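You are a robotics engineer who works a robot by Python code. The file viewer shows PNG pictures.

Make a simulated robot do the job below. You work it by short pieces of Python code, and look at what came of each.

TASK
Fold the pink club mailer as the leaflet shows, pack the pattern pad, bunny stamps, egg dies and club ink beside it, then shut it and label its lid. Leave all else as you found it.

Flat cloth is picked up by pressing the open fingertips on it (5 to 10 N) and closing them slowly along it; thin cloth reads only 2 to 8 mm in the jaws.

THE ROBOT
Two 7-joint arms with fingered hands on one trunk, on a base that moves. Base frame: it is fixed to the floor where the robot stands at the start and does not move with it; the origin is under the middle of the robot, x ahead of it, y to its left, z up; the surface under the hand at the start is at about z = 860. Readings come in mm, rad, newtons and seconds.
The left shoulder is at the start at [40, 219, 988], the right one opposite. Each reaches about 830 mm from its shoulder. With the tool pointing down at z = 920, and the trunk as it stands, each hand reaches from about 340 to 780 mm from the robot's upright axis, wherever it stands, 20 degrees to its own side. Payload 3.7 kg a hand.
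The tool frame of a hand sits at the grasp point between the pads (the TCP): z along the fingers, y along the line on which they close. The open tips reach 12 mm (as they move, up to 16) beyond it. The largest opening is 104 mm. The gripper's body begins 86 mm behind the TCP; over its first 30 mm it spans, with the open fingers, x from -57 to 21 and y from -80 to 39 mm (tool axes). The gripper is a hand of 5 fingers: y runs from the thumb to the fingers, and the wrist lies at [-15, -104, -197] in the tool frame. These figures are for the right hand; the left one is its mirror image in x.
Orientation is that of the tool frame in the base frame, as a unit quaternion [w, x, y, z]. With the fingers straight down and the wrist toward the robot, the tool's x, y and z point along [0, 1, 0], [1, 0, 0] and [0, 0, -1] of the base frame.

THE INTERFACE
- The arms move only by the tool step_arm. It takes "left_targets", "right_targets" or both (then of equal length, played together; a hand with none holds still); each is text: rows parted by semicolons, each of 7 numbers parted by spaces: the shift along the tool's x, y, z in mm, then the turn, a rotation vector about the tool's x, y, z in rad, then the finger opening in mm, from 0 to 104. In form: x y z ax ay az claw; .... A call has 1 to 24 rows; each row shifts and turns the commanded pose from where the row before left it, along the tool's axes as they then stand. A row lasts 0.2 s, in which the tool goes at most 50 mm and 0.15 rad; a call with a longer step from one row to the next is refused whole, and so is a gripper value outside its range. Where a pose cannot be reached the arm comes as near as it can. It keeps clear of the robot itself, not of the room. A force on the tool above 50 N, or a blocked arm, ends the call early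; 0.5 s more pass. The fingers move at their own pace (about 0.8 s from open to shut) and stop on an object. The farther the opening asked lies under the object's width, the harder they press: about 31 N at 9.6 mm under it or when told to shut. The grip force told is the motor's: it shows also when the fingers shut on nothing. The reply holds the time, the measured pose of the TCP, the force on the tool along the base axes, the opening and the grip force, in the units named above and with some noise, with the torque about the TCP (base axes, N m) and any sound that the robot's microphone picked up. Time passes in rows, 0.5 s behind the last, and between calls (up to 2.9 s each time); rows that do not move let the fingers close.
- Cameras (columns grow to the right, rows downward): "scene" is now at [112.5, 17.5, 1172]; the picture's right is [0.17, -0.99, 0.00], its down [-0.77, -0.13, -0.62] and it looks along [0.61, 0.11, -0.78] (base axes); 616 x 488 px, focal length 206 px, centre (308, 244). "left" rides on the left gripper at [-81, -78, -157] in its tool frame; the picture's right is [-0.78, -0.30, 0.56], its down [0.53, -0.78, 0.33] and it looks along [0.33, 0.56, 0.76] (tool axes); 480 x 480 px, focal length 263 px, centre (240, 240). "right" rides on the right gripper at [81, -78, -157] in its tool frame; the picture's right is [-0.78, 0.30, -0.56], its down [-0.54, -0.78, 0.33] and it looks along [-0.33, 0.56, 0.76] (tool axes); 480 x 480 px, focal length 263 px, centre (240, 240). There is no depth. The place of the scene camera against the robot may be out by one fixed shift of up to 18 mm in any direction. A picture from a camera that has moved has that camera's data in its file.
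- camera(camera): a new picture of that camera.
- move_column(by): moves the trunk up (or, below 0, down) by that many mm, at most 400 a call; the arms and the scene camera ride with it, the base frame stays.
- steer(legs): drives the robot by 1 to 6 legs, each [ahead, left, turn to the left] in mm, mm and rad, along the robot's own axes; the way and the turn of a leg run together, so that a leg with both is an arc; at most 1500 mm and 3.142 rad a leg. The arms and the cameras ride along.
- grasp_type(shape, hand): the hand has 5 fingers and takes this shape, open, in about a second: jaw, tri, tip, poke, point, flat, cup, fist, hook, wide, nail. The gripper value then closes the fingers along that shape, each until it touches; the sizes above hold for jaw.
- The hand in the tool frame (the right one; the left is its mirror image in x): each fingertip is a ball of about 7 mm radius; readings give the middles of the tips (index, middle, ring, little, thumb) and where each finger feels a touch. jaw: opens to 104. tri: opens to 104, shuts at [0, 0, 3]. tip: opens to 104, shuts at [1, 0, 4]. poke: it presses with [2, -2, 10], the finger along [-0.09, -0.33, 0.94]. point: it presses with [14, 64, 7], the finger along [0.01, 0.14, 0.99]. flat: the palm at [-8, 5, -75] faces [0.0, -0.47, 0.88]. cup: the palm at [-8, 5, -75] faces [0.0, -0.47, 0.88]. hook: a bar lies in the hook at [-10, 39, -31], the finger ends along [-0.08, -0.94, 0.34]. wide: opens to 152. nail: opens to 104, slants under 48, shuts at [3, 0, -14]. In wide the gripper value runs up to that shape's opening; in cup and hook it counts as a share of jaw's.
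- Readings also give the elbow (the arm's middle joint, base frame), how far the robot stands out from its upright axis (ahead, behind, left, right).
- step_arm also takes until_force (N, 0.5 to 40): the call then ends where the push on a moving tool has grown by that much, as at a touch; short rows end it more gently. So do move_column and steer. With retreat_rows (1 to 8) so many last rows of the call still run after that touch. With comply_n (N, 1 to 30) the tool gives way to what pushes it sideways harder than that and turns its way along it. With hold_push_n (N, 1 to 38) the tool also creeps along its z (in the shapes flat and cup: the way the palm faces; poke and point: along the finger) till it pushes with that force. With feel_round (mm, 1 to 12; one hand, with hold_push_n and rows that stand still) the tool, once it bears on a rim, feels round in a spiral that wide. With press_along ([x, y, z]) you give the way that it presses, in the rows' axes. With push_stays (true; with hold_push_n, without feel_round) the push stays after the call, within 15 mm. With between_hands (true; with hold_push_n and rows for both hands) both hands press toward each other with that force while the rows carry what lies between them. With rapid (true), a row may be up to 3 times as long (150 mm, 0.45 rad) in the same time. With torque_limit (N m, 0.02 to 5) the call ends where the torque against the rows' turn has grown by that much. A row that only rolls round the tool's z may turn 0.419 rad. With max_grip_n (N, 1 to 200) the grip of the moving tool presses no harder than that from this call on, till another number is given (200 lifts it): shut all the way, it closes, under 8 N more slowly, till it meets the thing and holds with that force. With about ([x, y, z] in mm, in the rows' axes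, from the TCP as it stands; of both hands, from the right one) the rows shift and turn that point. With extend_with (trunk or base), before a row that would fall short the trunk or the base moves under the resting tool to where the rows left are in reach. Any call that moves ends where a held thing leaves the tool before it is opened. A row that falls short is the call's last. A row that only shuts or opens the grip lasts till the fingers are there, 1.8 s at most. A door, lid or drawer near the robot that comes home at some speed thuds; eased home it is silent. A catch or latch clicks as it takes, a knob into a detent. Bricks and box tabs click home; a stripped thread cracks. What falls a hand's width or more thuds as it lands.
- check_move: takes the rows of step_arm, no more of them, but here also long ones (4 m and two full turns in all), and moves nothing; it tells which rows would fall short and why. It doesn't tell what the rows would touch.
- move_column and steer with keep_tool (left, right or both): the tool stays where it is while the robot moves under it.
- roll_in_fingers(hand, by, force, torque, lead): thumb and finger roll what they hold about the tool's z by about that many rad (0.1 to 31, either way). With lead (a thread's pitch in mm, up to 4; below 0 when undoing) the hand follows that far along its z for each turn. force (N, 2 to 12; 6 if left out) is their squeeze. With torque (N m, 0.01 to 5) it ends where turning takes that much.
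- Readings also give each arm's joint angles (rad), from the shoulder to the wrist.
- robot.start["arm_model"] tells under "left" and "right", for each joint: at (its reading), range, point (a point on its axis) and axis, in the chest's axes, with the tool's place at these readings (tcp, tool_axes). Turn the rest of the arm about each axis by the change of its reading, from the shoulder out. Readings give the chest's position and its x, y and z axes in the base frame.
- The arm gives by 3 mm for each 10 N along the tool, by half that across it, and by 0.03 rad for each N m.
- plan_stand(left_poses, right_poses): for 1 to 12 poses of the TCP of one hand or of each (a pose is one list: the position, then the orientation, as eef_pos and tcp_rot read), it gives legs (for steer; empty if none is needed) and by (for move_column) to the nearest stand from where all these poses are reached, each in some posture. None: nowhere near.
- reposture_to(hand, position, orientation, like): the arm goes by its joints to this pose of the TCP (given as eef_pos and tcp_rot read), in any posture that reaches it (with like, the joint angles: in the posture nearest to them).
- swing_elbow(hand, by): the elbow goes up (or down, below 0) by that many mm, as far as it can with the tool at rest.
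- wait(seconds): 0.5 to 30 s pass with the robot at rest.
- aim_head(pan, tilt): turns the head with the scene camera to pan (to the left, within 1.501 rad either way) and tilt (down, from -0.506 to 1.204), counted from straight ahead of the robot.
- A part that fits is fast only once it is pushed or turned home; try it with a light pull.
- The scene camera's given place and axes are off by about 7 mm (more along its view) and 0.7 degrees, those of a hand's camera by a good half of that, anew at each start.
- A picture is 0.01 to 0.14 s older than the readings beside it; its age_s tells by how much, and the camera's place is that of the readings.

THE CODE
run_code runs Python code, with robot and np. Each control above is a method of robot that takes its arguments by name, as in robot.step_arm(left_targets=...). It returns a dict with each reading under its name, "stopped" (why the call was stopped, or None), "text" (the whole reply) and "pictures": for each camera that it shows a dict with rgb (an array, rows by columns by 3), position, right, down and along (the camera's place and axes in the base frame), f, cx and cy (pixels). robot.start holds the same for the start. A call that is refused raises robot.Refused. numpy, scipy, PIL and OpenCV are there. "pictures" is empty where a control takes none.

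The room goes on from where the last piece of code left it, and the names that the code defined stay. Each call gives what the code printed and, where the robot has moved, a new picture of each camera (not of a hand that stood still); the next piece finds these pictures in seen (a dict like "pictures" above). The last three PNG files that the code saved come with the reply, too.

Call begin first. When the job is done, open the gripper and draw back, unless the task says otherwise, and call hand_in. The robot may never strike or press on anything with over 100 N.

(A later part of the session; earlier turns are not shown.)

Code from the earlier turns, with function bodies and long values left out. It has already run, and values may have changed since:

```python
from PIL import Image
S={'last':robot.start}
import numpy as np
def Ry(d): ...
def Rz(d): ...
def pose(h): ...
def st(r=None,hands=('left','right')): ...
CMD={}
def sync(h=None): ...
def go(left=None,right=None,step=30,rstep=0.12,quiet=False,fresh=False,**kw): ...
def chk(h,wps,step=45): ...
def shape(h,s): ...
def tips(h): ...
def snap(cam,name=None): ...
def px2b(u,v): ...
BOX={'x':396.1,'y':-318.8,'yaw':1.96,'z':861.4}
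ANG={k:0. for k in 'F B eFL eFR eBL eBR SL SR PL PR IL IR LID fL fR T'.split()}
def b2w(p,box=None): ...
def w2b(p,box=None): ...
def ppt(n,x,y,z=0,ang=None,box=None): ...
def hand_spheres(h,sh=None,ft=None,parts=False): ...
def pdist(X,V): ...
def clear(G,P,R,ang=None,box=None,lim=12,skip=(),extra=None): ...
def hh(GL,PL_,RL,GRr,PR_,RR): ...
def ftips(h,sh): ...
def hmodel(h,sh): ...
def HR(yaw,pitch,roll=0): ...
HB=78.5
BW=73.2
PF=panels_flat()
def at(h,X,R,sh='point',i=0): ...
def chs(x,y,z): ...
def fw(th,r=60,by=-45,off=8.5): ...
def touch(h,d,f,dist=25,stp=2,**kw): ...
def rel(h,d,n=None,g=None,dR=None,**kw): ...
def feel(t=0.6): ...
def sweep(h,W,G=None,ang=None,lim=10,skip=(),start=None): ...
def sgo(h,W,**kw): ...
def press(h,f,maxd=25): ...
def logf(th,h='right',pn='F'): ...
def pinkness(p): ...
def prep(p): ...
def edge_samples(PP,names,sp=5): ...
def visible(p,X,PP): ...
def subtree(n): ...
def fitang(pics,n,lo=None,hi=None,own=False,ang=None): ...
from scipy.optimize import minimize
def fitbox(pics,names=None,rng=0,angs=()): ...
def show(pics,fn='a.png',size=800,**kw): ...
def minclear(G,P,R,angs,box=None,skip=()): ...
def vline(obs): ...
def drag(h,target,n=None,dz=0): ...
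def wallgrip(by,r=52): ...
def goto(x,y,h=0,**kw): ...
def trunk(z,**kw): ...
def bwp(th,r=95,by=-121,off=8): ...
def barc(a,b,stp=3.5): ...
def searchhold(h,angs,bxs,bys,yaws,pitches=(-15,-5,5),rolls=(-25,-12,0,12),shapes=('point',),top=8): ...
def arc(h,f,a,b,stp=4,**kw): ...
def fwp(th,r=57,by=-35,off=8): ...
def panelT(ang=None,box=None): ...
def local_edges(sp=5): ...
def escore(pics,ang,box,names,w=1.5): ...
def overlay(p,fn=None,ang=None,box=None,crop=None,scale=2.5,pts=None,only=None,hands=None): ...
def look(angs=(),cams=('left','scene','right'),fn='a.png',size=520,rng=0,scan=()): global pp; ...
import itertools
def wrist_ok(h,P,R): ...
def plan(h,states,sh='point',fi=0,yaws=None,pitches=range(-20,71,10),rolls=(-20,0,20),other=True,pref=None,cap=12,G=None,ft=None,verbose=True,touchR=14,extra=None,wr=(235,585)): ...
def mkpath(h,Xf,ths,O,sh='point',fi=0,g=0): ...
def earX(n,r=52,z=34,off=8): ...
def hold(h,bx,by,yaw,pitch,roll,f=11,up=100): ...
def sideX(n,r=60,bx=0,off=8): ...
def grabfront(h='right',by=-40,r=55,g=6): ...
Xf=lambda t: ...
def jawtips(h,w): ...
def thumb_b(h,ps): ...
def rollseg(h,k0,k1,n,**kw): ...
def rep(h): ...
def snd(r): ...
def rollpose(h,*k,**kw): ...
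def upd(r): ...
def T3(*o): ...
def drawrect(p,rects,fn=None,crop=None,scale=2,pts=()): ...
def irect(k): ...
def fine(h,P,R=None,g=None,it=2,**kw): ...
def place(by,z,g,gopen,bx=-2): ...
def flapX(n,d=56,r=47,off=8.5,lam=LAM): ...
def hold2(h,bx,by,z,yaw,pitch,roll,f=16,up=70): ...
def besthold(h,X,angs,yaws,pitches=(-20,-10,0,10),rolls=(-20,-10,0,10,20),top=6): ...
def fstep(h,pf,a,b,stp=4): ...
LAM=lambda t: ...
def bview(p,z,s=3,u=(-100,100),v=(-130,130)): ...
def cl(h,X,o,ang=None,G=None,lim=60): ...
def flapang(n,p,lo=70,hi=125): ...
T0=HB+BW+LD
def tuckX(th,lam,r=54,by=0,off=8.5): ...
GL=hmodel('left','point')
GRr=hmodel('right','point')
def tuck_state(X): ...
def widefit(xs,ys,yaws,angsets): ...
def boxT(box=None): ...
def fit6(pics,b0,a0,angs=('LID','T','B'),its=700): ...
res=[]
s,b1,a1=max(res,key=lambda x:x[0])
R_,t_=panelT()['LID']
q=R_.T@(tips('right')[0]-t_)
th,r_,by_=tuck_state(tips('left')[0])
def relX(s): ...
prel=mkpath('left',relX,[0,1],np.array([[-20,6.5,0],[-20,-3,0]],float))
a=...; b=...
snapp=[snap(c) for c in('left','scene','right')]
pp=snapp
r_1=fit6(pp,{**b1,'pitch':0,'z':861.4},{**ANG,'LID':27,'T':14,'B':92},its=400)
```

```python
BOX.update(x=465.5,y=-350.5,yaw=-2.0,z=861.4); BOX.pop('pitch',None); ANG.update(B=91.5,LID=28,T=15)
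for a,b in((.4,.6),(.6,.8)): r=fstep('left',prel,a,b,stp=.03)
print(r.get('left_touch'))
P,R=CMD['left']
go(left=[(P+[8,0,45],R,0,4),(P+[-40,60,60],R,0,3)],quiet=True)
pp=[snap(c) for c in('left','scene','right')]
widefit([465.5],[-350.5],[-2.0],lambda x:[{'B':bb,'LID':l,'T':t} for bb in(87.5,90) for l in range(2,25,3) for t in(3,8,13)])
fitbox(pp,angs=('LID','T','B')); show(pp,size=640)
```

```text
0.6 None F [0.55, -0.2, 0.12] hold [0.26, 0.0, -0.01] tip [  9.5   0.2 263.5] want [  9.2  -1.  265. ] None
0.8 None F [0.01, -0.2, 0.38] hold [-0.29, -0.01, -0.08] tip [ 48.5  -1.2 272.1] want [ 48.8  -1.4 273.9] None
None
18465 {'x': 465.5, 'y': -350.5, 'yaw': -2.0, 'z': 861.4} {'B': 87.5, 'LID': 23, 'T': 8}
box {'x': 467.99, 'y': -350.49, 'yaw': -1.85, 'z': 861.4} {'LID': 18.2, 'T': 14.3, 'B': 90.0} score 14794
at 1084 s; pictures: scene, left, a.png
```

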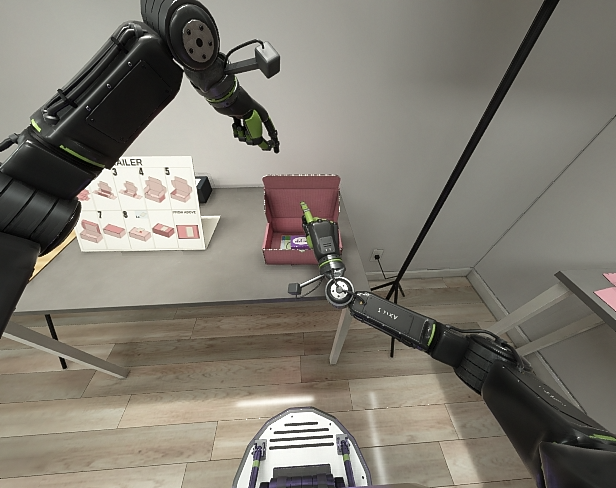

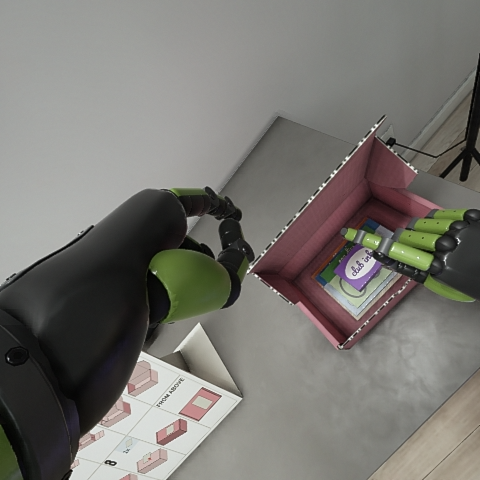

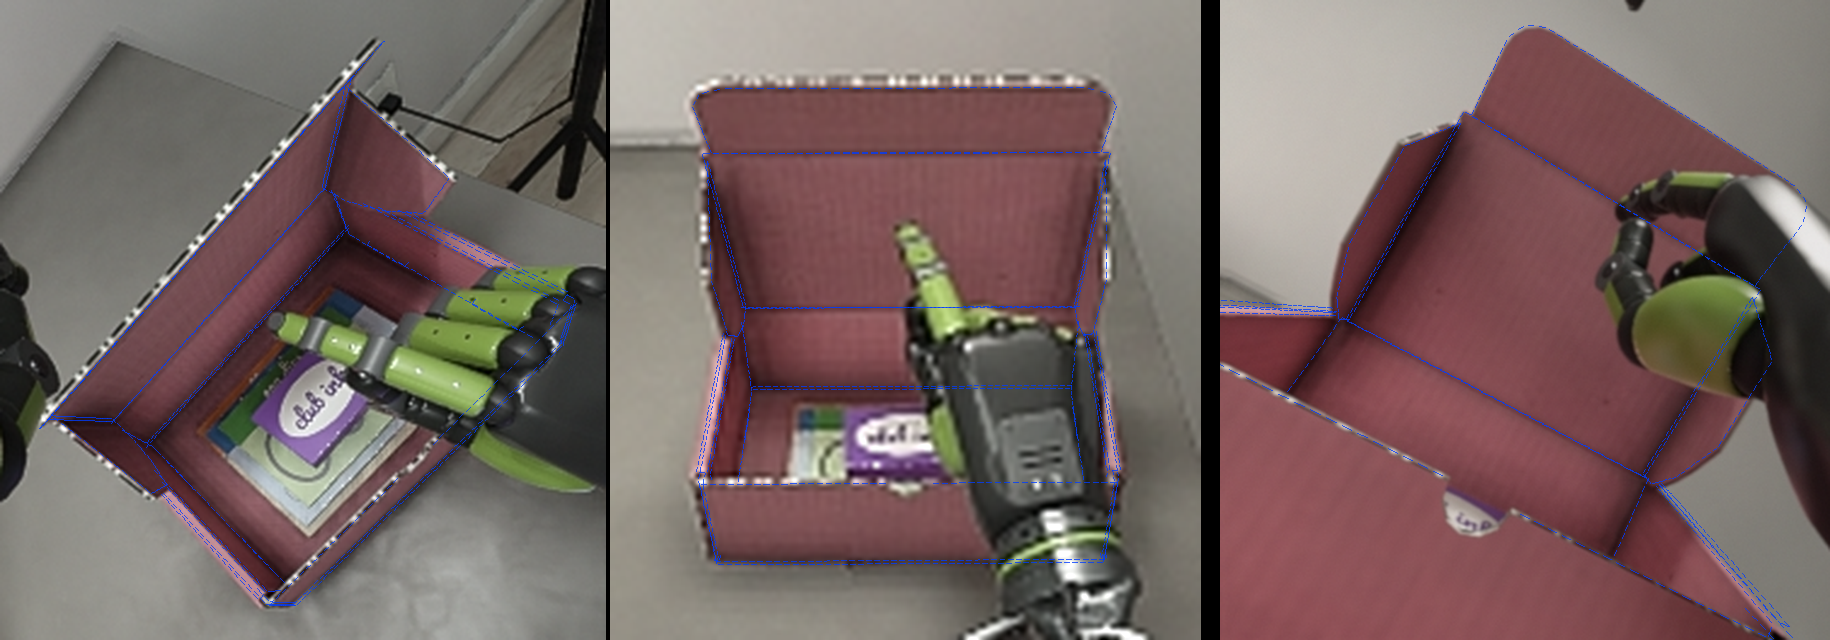

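```python
BOX.update(x=466.5); ANG.update(B=89.5,LID=19,T=13)
Xh=b2w([-62,0,54])
out=[]
for o in itertools.product(range(0,81,10),(-30,-20,-10,0,10),(-20,-10,0,10,20)):
    P,R=at('right',Xh,HR(*o)); c=clear(GRr,P,R,lim=30); c1=clear(GRr,*at('right',b2w([-70,0,54]),R),lim=30)
    c.update({k+'*':v+(6 if k=='index-F' else 0) for k,v in c1.items()})
    m=min(c.values()); out.append((m,o,round(wrist_ok('right',P,R)),min(c,key=c.get),sorted(c.values())[2]))
out.sort(key=lambda x:-(x[0]+0.3*x[4]))
for o in out[:10]: print(o)
```

```text
(5.8, (50, -30, 0), 544, 'index-F*', 12.4)
(5.8, (20, -30, 10), 527, 'index-F*', 12.3)
(5.8, (30, -30, 10), 541, 'index-F*', 12.2)
(5.8, (40, -30, 0), 535, 'index-F*', 12.2)
(5.8, (0, -30, 0), 514, 'index-F*', 12.1)
(5.8, (0, -30, 10), 502, 'index-F*', 12.1)
(5.8, (10, -30, 10), 514, 'index-F*', 12.1)
(5.8, (30, -30, 0), 528, 'index-F*', 12.1)
(5.8, (60, -30, 0), 553, 'index-F*', 12.1)
(5.8, (10, -30, 0), 517, 'index-F*', 12.0)
at 1084 s; pictures: none, as the robot has not moved
```

```python
Rh=HR(45,-24,0); print(clear(GRr,*at('right',b2w([-70,0,54]),Rh),lim=16))
W=[(*at('right',b2w([-70,-15,190]),HR(16,45,0)),0),(*at('right',b2w([-85,-20,170]),HR(28,10,0)),0),(*at('right',b2w([-64,0,105]),Rh),0),(*at('right',b2w([-61,0,54]),Rh),0,5)]
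t=chk('right',W); c=sweep('right',W,lim=18); print(t,c)
Pl,Rl_=pose('left'); print([hh(GL,Pl,Rl_,GRr,w[0],w[1]) for w in W])
if t.startswith('every') and min(c.values())>4:
    sync(); go(right=W,quiet=True)
    print(np.round(w2b(tips('right')[0]),1))
    P,R=CMD['right']
    r=go(right=[(P+[-84,3,0],R,0,20)],until_force=5)
    r=go(right=[(CMD['right'][0]+[7,0,0],R,0,3)],quiet=True)
    BOX['x']-=75
    look(angs=('LID','T','B'),size=640,rng=8)
```

```text
{'index-F': -0.2, 'thumb-F': 11.6}
every row is in reach
right fingertips at the last pose, as now bent (base frame): [[405.0, -349.0, 915.0], [393.0, -395.0, 995.0], [403.0, -405.0, 1002.0], [413.0, -413.0, 1005.0], [389.0, -359.0, 952.0]] {'index-F': 7.4, 'thumb-F': 9.8}
[162.8, 163.6, 100.1, 109.7]
[-61.1   1.8  52.3]
t 1093.1 stopped: None
  right [289.9, -395.7, 940.3] z [-0.29 -0.28 -0.92] y [ 0.65  0.65 -0.4 ] F [1.0, 0.1, 0.1] w 0.2 g 0.1 point
     q [1.278, 0.494, -1.328, 1.688, 1.239, -1.48, 0.363] elb [148.2, -677.6, 1133.2]
  * right_touch [[17.9, 59.2, 2.6], None, None, None, None]
  * right joints allow a turn about the tool's z of [2.618, -1.745]
box {'x': 391.83, 'y': -346.74, 'yaw': -1.92, 'z': 861.4} {'LID': 19.9, 'T': 10.3, 'B': 88.3} score 13941
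at 1094 s; pictures: scene, right, a.png
```

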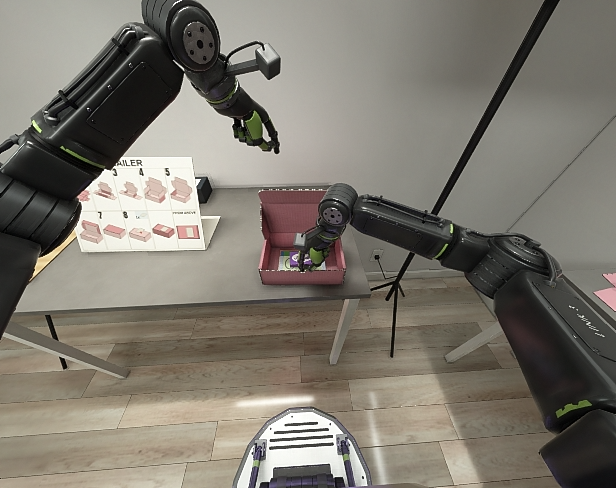

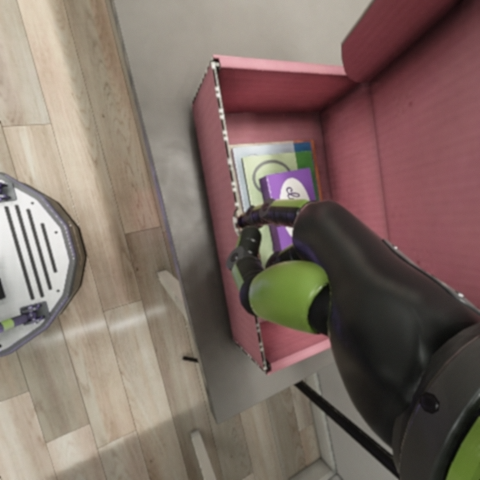

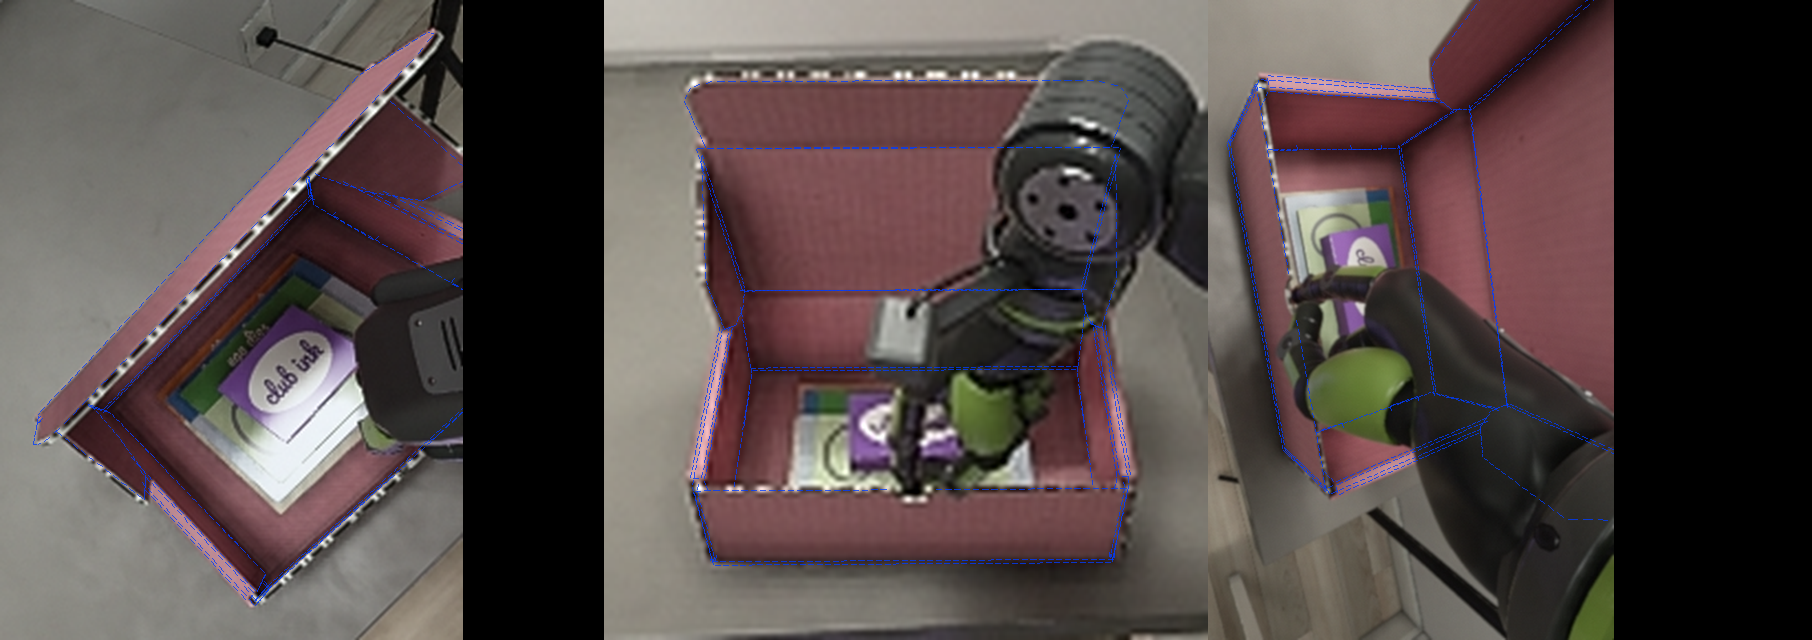

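```python
sync()
Rw=HR(48,-5,0); XW=b2w([-48,-116.5,77.5+7])
W=[(*at('right',b2w([-64,0,105]),Rh),0,4),(*at('right',b2w([-62,-70,120]),HR(47,-12,0)),0),(*at('right',XW+[0,0,12],Rw),0)]
t=chk('right',W); c=sweep('right',W,lim=18); print(t,c)
if t.startswith('every') and min(c.values())>3: go(right=W,quiet=True)
shape('left','jaw')
go(left=[(*CMD['left'],30,3)],quiet=True); FJ30=np.array(S['last']['left_fingertips']); GJ30=hand_spheres('left')
go(left=[(*CMD['left'],3,4)],quiet=True); FJ3=np.array(S['last']['left_fingertips']); GJ3=hand_spheres('left'); print(FJ3)
go(left=[(*CMD['left'],30,3)],quiet=True)
look(angs=('LID','T','B'),size=640)
LID0,TH0,B0=ANG['LID'],ANG['T'],ANG['B']
def pinchpose(th,lam,dl,r=49,by=15,g=0,B=None):
    B=B0 if B is None else B
    X=ppt('T',T0+r,by,0,{'T':th,'LID':lam,'B':B}); R=HR(BOX['yaw'],B-90+lam+th+dl,0); return X-3.5*R[:,2],R,g
def pp_(th): return pinchpose(th,np.interp(th,[TH0,40,85],[LID0,14,12]),np.interp(th,[TH0,30,55,85],[0,14,14,4]))
P0,R0,_=pinchpose(TH0,LID0,0)
Wl=[(P0-70*R0[:,2],R0,30),(P0,R0,30,6)]
print(chk('left',Wl+[pp_(t) for t in(30,50,70,85)]),sweep('left',Wl,G=GJ30,lim=15))
pr=at('right',XW,Rw)
for t in(30,50,70,85):
    P,R,_=pp_(t); print(t,hh(GJ3,P,R,GRr,*pr),clear(GJ3,P,R,ang={'T':t,'LID':12},lim=12),round(wrist_ok('left',P,R)))
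```

```text
every row is in reach
right fingertips at the last pose, as now bent (base frame): [[340.0, -461.0, 958.0], [314.0, -525.0, 1022.0], [323.0, -536.0, 1028.0], [333.0, -545.0, 1032.0], [317.0, -480.0, 988.0]] {'index-F': 6.3, 'index-PR': 13.3, 'index-IR': 13.7, 'index-SR': 13.4}
left jaw [[-6.6, 56.3, 3.8], [11.4, 50.2, 4.1], [28.4, 50.8, 1.4], [43.0, 45.4, -14.0], [-0.8, -55.1, 3.3]] 95.0 None
[[ -5.7   9.    4.3]
 [ 10.5   8.5   4.1]
 [ 27.2   9.1   0. ]
 [ 42.9  10.5 -11.7]
 [ -0.4  -9.6   2.4]]
box {'x': 391.5, 'y': -350.05, 'yaw': -1.94, 'z': 861.4} {'LID': 19.4, 'T': 10.2, 'B': 88.8} score 17510
every row is in reach
left fingertips at the last pose, as now bent (base frame): [[391.0, -340.0, 1097.0], [392.0, -323.0, 1097.0], [389.0, -306.0, 1098.0], [377.0, -291.0, 1098.0], [398.0, -334.0, 1053.0]] {'index-T': 13.1, 'middle-T': 13.9, 'thumb-T': 11.7, 'ring-T': 13.3}
30 51.4 {'index-T': -8.2, 'middle-T': -7.2, 'ring-T': -6.7, 'little-T': -0.5} 377
50 68.2 {'index-T': -3.6, 'middle-T': -4.1, 'ring-T': -4.7, 'little-T': -5.2, 'thumb-T': 4.0} 405
70 85.9 {'index-T': -0.7, 'middle-T': -1.2, 'ring-T': -1.3, 'little-T': -1.9, 'thumb-T': 1.3} 448
85 69.3 {'index-T': 0.5, 'middle-T': 0.0, 'ring-T': 0.3, 'little-T': 0.9, 'thumb-T': 0.2} 486
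at 1103 s; pictures: scene, right, left, a.png
```

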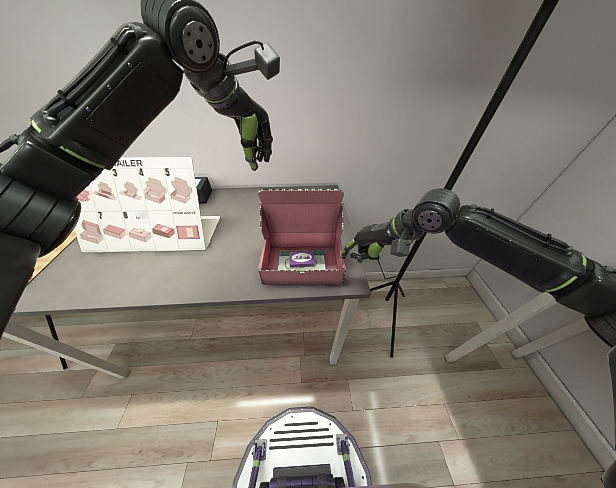

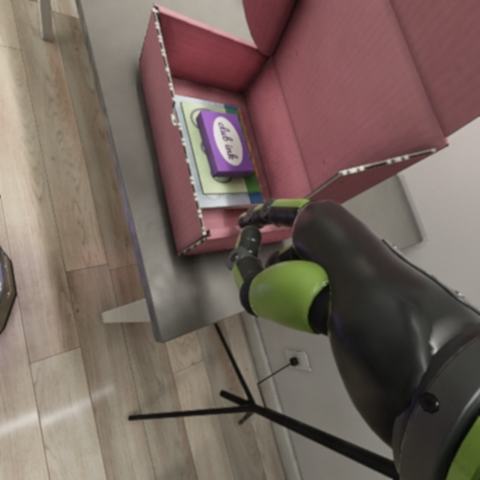

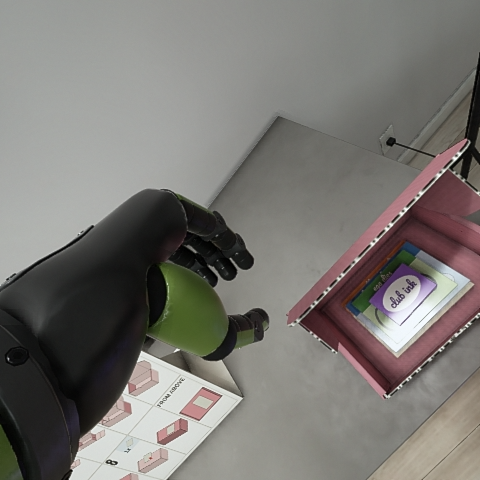

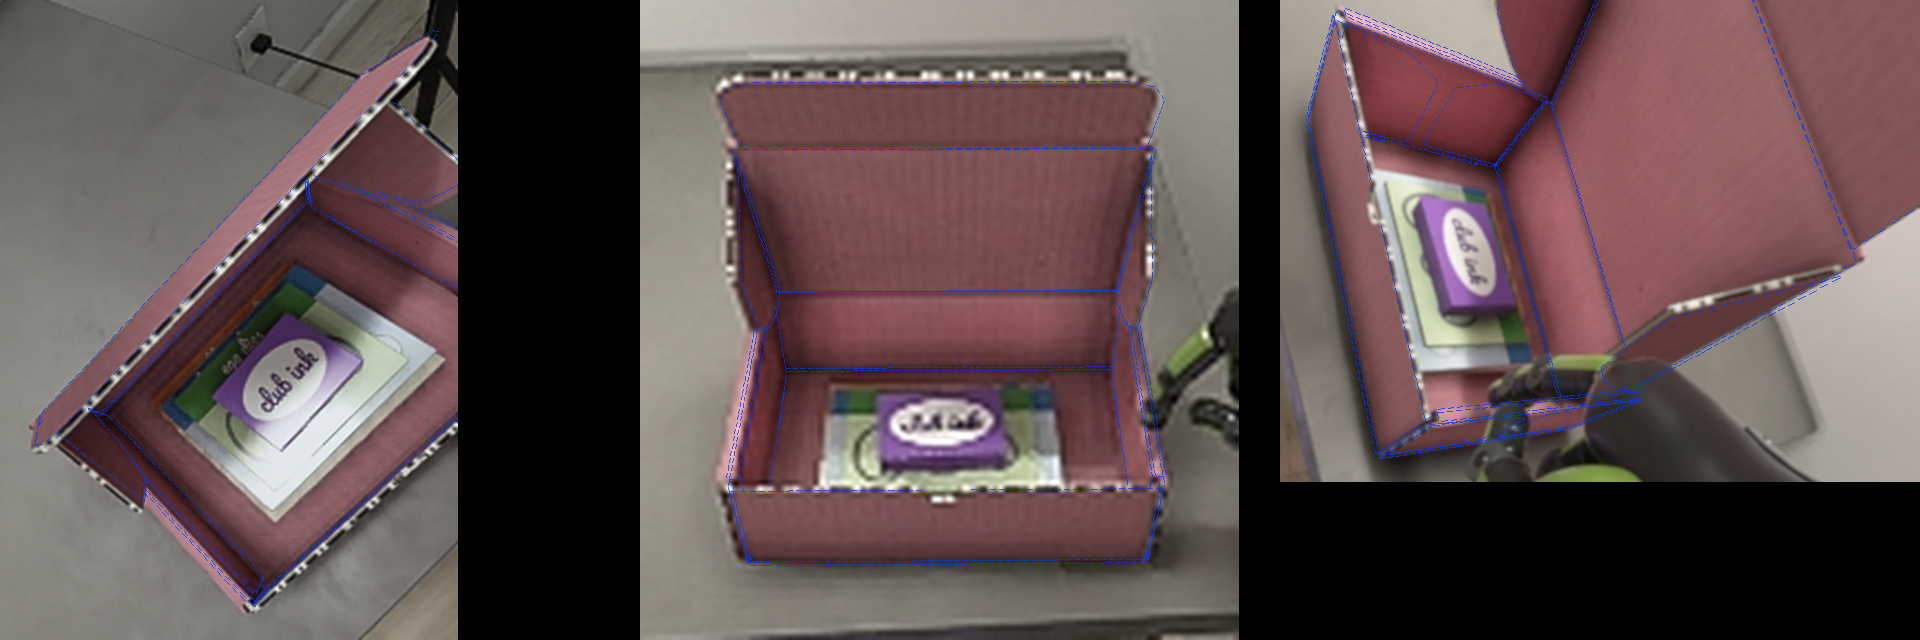

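```python
BOX.update(y=-349.3)
XW=b2w([-48,-116.8,84.5])
fine('right',at('right',XW+[0,0,10],Rw)[0])
touch('right',[0,0,-1],2.5,18,1.5)
print('tip',np.round(w2b(tips('right')[0]),1))
if w2b(tips('right')[0])[2]>81:
    for i in range(5):
        r=go(right=[(CMD['right'][0]+[0,0,-2.0],Rw,0,1),(CMD['right'][0]+[0,0,-2.0],Rw,0,3)],quiet=True); print(r['right_mean force'],np.round(w2b(tips('right')[0]),1),r.get('right_touch'))
        if r['right_mean force'][2]>9: break
P0,R0,_=pinchpose(TH0,LID0,0)
sync('left'); go(left=[(P0-70*R0[:,2],R0,30),(P0-30*R0[:,2],R0,30,3)],quiet=True)
look(angs=('LID','T','B'),size=640)
```

```text
right at [ 308.  -520.   961.1]
  ! right off by [3.  0.2 4.7] 0.002
touch right stopped in row 11 (right hand): the force on the tool changed by as much as was asked; the commanded pose now lies on the row's line, as far along as the tool got tip [ 342.8 -463.8  942.8] F [-0.1, 0.0, 0.8] {'right_touch': [[12.3, 67.4, 4.9], None, None, None, None]}
tip [ -44.8 -116.1   81.4]
  ! right off by [-1.8 -0.9  1.8] 0.006
[0.74, -0.79, 2.46] [ -47.  -116.9   81.6] [[12.4, 68.3, 5.1], None, None, None, None]
  ! right off by [-1.6  0.2  4. ] 0.012
[0.27, -0.38, 4.11] [ -46.8 -115.8   82.2] [[12.5, 67.9, 5.3], None, None, None, None]
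  ! right off by [-1.4  1.4  5.2] 0.02
[0.11, -1.14, 6.85] [ -47.1 -115.9   82.6] [[13.3, 68.0, 5.0], None, None, None, None]
  ! right off by [-1.4  1.4  7. ] 0.028
[-1.23, -2.0, 10.35] [ -46.5 -114.8   81.1] [[12.4, 68.0, 5.4], None, None, None, None]
box {'x': 391.81, 'y': -347.6, 'yaw': -1.99, 'z': 861.4} {'LID': 19.6, 'T': 7.8, 'B': 89.0} score 15027
at 1113 s; pictures: scene, right, left, a.png
```

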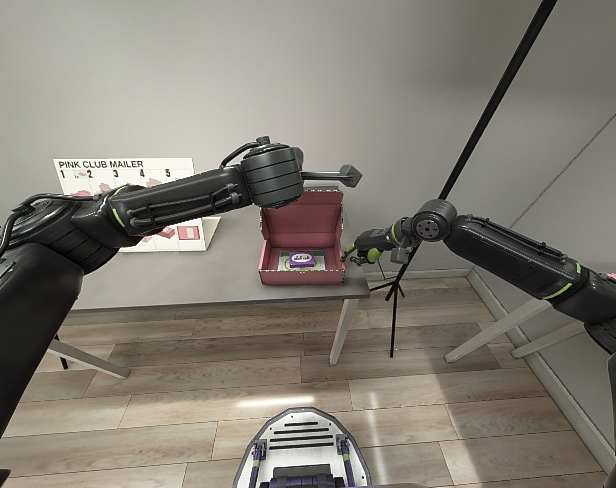

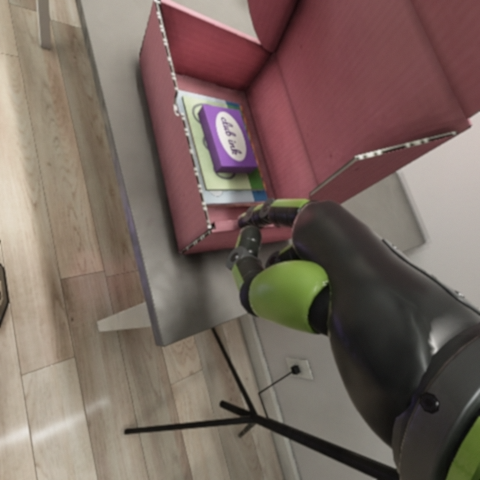

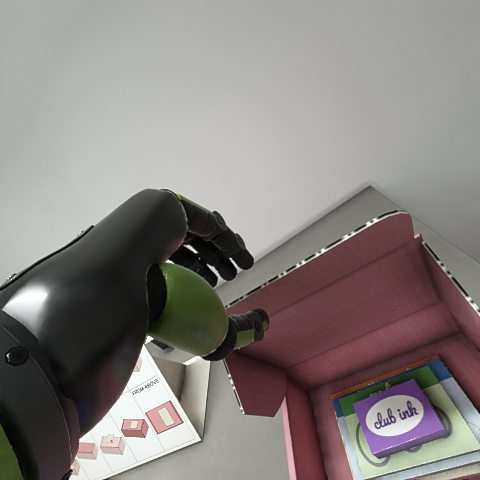

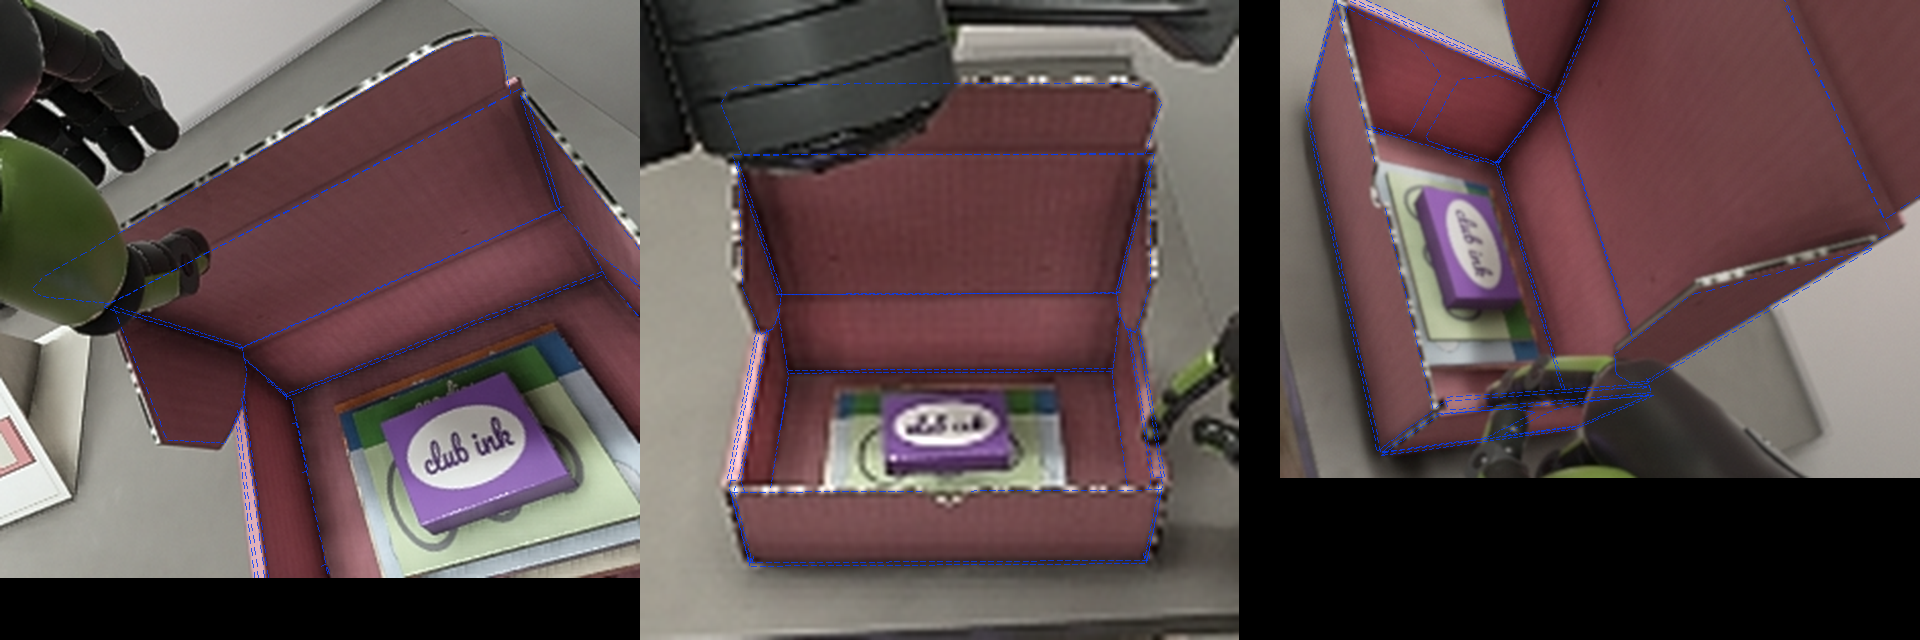

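```python
LID0,TH0,B0=19.5,9.0,89.0
P0,R0,_=pinchpose(TH0,LID0,0,r=50)
go(left=[(P0,R0,30,5)],quiet=True)
r=go(left=[(P0,R0,0,4)],max_grip_n=28)
def pp_(th): return pinchpose(th,np.interp(th,[TH0,40,85],[LID0,15,12]),np.interp(th,[TH0,30,55,85],[0,14,14,5]),r=50)
def pstep(a,b,stp=3):
    n=max(1,int(round(abs(b-a)/stp))); W=[(*pp_(t),1) for t in np.linspace(a,b,n+1)[1:]]; W.append(W[-1][:3]+(3,))
    r=go(left=W,quiet=True); print(b,r['stopped'],'F',r.get('left_mean force'),'M',r['left_moment'],'w',r['left_gripper_width'],'hold',r.get('right_mean force'),r.get('left_touch')); return r
for a,b in((TH0,20),(20,32),(32,45)):
    r=pstep(a,b)
    if np.linalg.norm(r['left_mean force'])>16: break
ANG.update(T=b,LID=15)
look(scan=[('LID',0,35),('T',10,70)],angs=('LID','T','B'),size=640)
```

```text
t 1117.5 stopped: None
  left [400.5, -334.2, 1125.3] z [ 0.47 -0.02 -0.88] y [ 0.88 -0.04  0.47] F [0.0, 0.2, 1.9] w 0.0 g 28.3 jaw
     q [1.477, 0.307, -1.34, 1.831, 0.414, -1.573, 1.328] elb [177.7, -25.1, 1191.1]
  * left_mean force [0.11, 0.07, 0.32]
  * left_touch [[-6.3, -0.5, 4.4], [10.3, -1.1, 4.0], [28.2, -1.3, 0.7], [42.8, -1.8, -11.0], [0.4, -4.2, 3.7]]
  * right_mean force [-1.95, -1.7, 10.08]
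  * right_touch [[12.3, 68.0, 4.9], None, None, None, None]
  * left joints allow a turn about the tool's z of [3.84, -1.92]
20 None F [-2.27, 1.21, 4.19] M [0.31, 0.16, -0.36] w 0.0 hold [-1.75, -1.73, 9.77] [[-5.8, -1.5, 4.1], [10.9, -1.8, 3.2], [28.3, -0.4, 1.3], [43.6, 0.3, -12.2], [0.8, -4.1, 3.9]]
32 None F [-2.99, -0.07, 3.86] M [0.43, 0.19, -0.3] w 0.0 hold [-1.03, -1.31, 9.93] [[-5.6, -1.0, 3.0], [11.3, -1.4, 3.1], [28.2, -0.2, 0.3], [43.6, 0.6, -12.0], [-0.1, -4.3, 4.0]]
45 None F [-2.45, 1.7, 3.57] M [0.44, 0.17, -0.27] w 0.0 hold [-0.97, -1.3, 9.31] [[-6.9, -1.2, 3.2], [11.0, -0.5, 2.9], [26.6, -0.9, 0.3], [42.7, 1.0, -11.9], [-0.7, -4.0, 3.7]]
('LID', 15.5, 6446, 1705)
('T', 46.2, 2195, 283)
box {'x': 392.09, 'y': -348.2, 'yaw': -1.96, 'z': 861.4} {'LID': 12.1, 'T': 48.6, 'B': 91.0} score 15342
at 1122 s; pictures: scene, right, left, a.png
```

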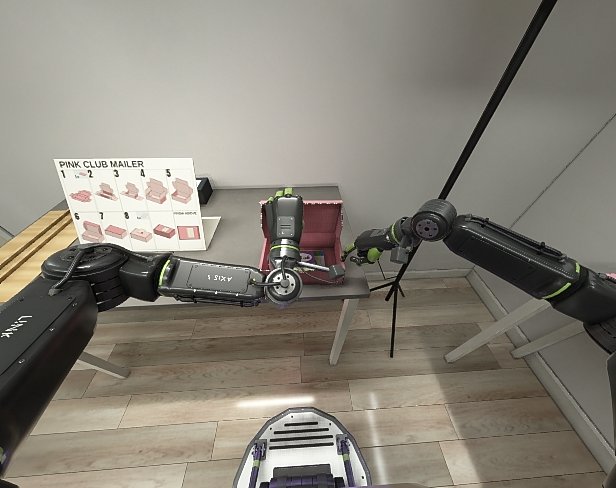

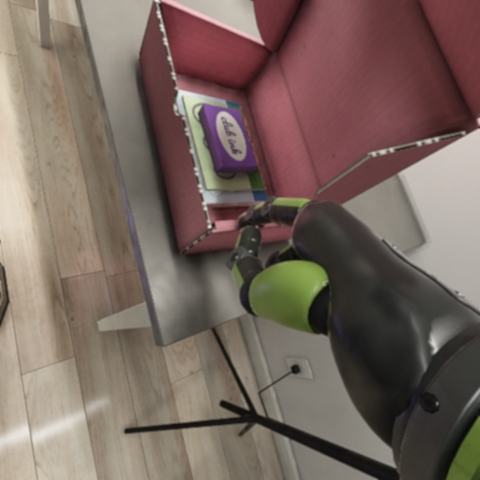

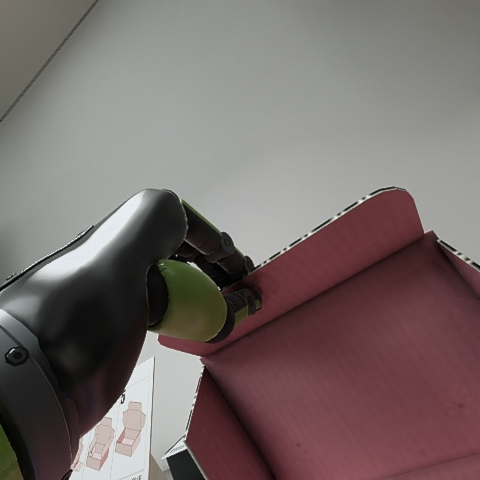

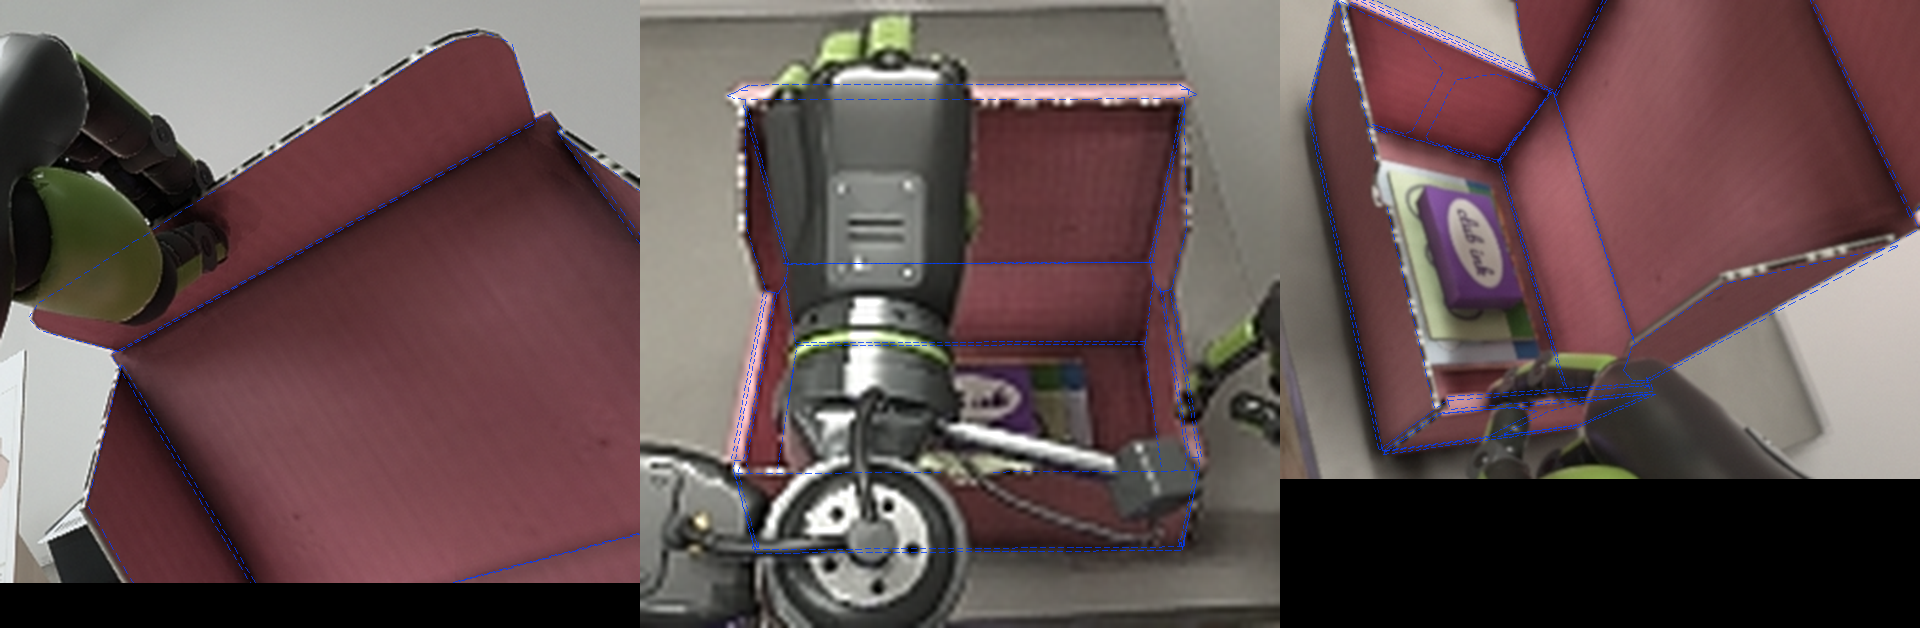

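```python
def pp_(th): return pinchpose(th,np.interp(th,[TH0,40,90],[LID0,15,8]),np.interp(th,[TH0,30,55,90],[0,14,14,4]),r=50)
P,R,_=pp_(90); print(clear(GJ3,P,R,ang={'T':90,'LID':8,'B':89},lim=25),hh(GJ3,P,R,GRr,*pose('right')),chk('left',[pp_(t) for t in(60,75,90)]))
for a,b in((45,60),(60,75),(75,90)):
    r=pstep(a,b)
    if np.linalg.norm(r['left_mean force'])>14 or r['stopped']: break
ANG.update(T=b,LID=9,B=89)
look(scan=[('LID',-5,30),('T',60,110)],angs=('LID','T','B'),size=640); st()
```

```text
{'index-T': 0.5, 'middle-T': 0.0, 'ring-T': 0.3, 'little-T': 0.9, 'thumb-T': 0.2} 63.9 every row is in reach
left fingertips at the last pose, as now bent (base frame): [[406.0, -340.0, 1080.0], [407.0, -322.0, 1080.0], [404.0, -306.0, 1079.0], [393.0, -290.0, 1078.0], [408.0, -334.0, 1068.0]]
60 None F [-2.33, 1.41, 2.75] M [0.5, 0.08, -0.14] w 0.0 hold [-1.58, -1.54, 9.77] [[-4.6, -1.0, 2.7], [10.9, -0.9, 2.8], [26.9, -1.6, 0.3], [43.4, 0.3, -12.4], [0.6, -3.6, 3.3]]
75 None F [-2.22, 1.73, 2.85] M [0.48, 0.07, -0.1] w 0.0 hold [-0.49, -1.65, 9.74] [[-3.9, -1.0, 3.5], [9.6, -1.4, 2.9], [27.3, -1.5, 0.7], [42.7, -0.2, -11.9], [0.7, -4.3, 3.8]]
90 None F [-1.75, 1.04, 2.56] M [0.44, 0.07, -0.09] w 0.0 hold [-1.27, -1.85, 9.84] [[-4.0, -1.2, 3.7], [10.4, -0.5, 4.0], [27.0, -1.1, 0.1], [43.7, -2.0, -12.1], [0.0, -3.4, 2.9]]
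('LID', 9.4, 7034, 2105)
('T', 92.2, 3395, 766)
box {'x': 391.08, 'y': -348.56, 'yaw': -1.47, 'z': 861.4} {'LID': 9.4, 'T': 92.8, 'B': 88.7} score 14550
t 1127.8 stopped: None
  left [402.1, -333.6, 1075.5] z [ 0.98 -0.03  0.19] y [-0.19 -0.01  0.98] F [-2.7, 1.5, 2.6] w 0.0 g 27.8 jaw
     q [1.089, 0.208, -1.827, 1.382, -1.302, -1.689, 2.033] elb [144.2, -56.8, 1062.4]
  right [309.9, -518.8, 945.4] z [-0.04 -0.04 -1.  ] y [ 0.67  0.74 -0.06] F [-1.5, -1.7, 8.0] w 0.0 g 0.0 point
     q [1.077, 0.981, -1.134, 1.862, 1.34, -1.079, -0.031] elb [45.4, -797.1, 1130.7]
  * left_mean force [-1.75, 1.04, 2.56]
  * left_touch [[-4.0, -1.2, 3.7], [10.4, -0.5, 4.0], [27.0, -1.1, 0.1], [43.7, -2.0, -12.1], [0.0, -3.4, 2.9]]
  * right_mean force [-1.27, -1.85, 9.84]
  * right_touch [[12.3, 67.7, 5.1], None, None, None, None]
  * left joints allow a turn about the tool's z of [3.142, -1.571]
at 1128 s; pictures: scene, right, left, a.png
```

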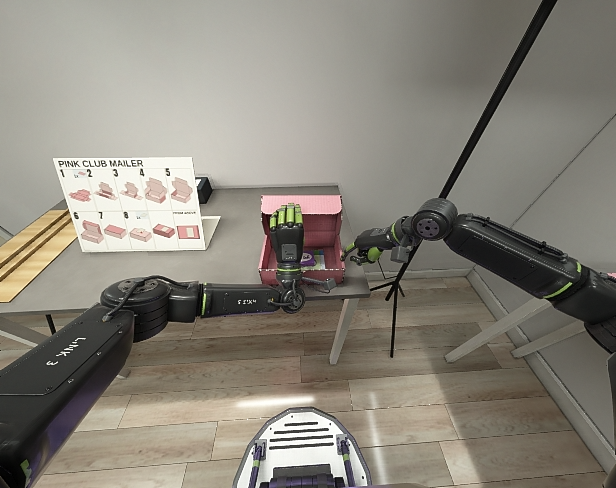

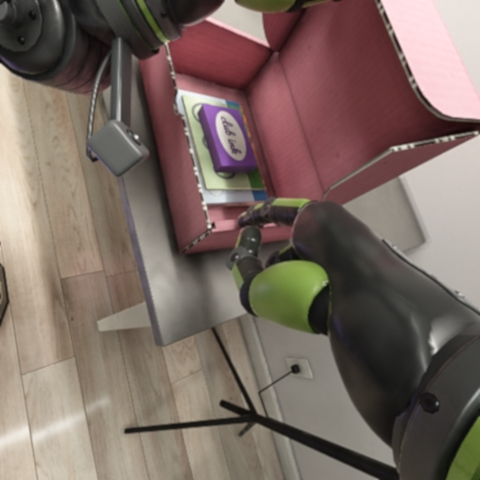

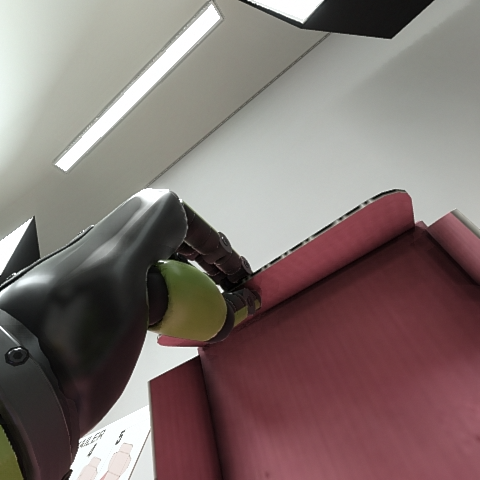

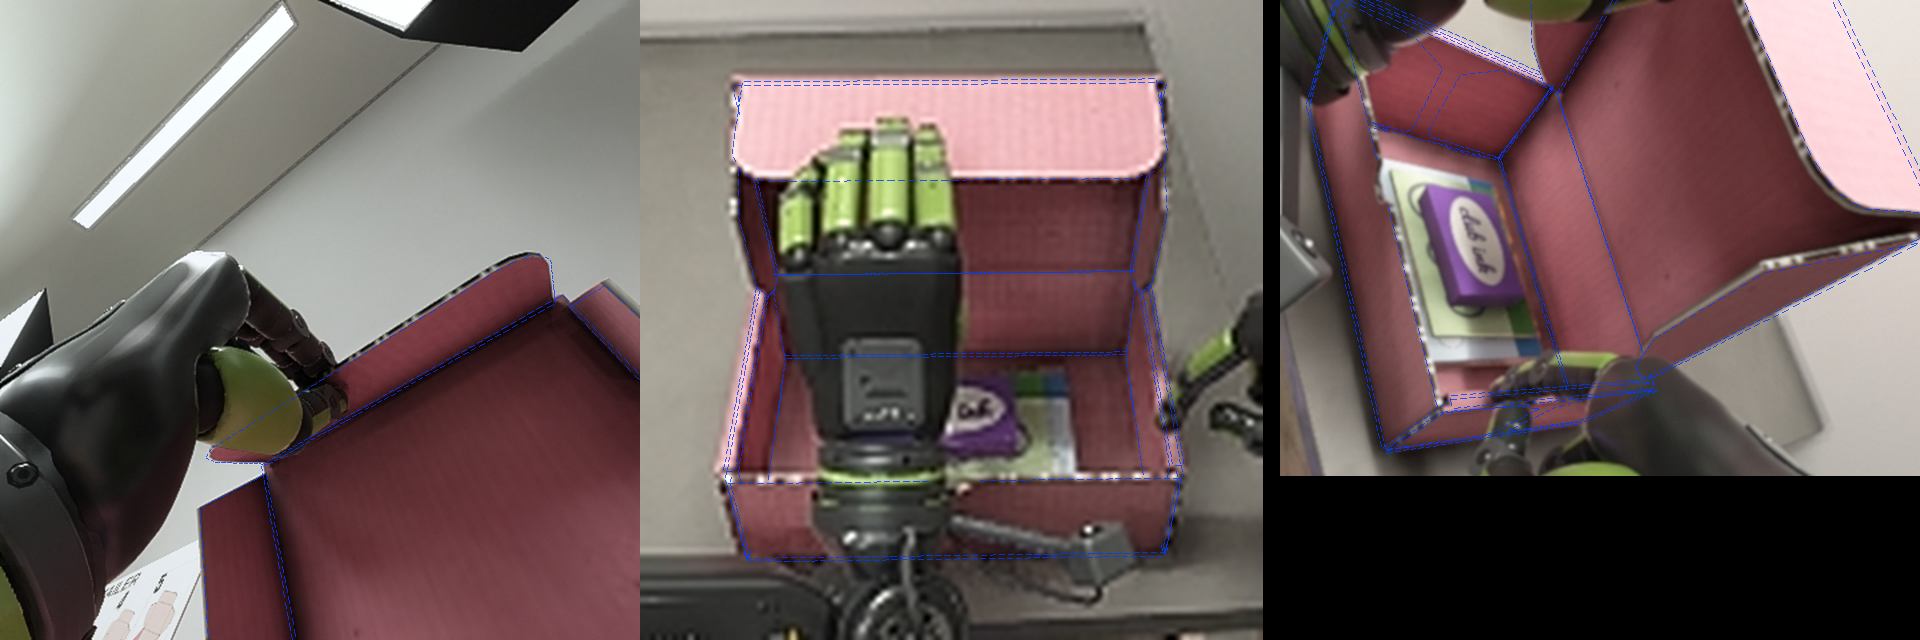

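```python
def pp_(th): return pinchpose(th,np.interp(th,[60,90],[16,8]),np.interp(th,[60,90],[0,4]),r=50)
for a,b in((90,75),(75,62)): r=pstep(a,b)
P,R,_=pp_(62)
go(left=[(P,R,34,4),(P-45*R[:,2],R,34,4)],quiet=True)
W=[(P-60*R[:,2]+[0,0,40],HR(-5,50,0),34),(*at('left',b2w([-50,90,270]),HR(-25,15,0)),34)]
ANG.update(T=60,LID=16)
print(chk('left',W),sweep('left',W,G=GJ30,lim=20))
sgo('left',W,quiet=True)
look(scan=[('LID',5,30),('T',40,85)],angs=('LID','T','B'),size=640); st()
```

```text
75 None F [-0.49, 0.24, 0.65] M [0.35, 0.05, -0.14] w 0.0 hold [-0.55, -1.03, 9.63] [[-3.6, -1.0, 4.7], [11.0, -1.4, 4.1], [27.2, -0.9, 0.9], [43.4, -2.2, -12.3], [0.6, -4.4, 2.0]]
  ! left off by [ 2.7  0.6 -0.2] 0.008
62 None F [0.37, 0.48, -0.14] M [0.3, 0.04, -0.21] w 0.0 hold [-1.02, -1.39, 9.33] [[-6.1, -0.9, 3.9], [10.4, -0.3, 4.5], [27.7, -1.6, -0.5], [43.0, -1.5, -12.5], [0.6, -4.1, 1.7]]
every row is in reach
left fingertips at the last pose, as now bent (base frame): [[314.0, -234.0, 1117.0], [321.0, -219.0, 1117.0], [327.0, -204.0, 1121.0], [333.0, -189.0, 1133.0], [274.0, -209.0, 1106.0]] {}
('LID', 14.6, 8201, 3248)
('T', 60.3, 4031, 1277)
box {'x': 391.24, 'y': -348.6, 'yaw': -1.98, 'z': 861.4} {'LID': 13.8, 'T': 61.3, 'B': 89.1} score 21265
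t 1137.6 stopped: None
  left [293.1, -220.4, 1115.7] z [ 0.23 -0.11 -0.97] y [ 0.88 -0.4   0.26] F [0.2, 0.3, 0.4] w 34.5 g 0.0 jaw
     q [1.262, 0.812, -0.956, 2.248, 0.939, -1.412, 0.85] elb [93.1, 116.1, 1154.3]
  right [309.5, -519.5, 946.5] z [-0.04 -0.04 -1.  ] y [ 0.67  0.74 -0.06] F [-1.8, -2.4, 10.0] w 0.0 g 0.0 point
     q [1.073, 0.983, -1.136, 1.862, 1.337, -1.073, -0.03] elb [40.9, -796.0, 1129.6]
  * right_touch [[12.1, 67.9, 5.1], None, None, None, None]
  * left joints allow a turn about the tool's z of [3.665, -2.094]
at 1138 s; pictures: scene, left, a.png
```

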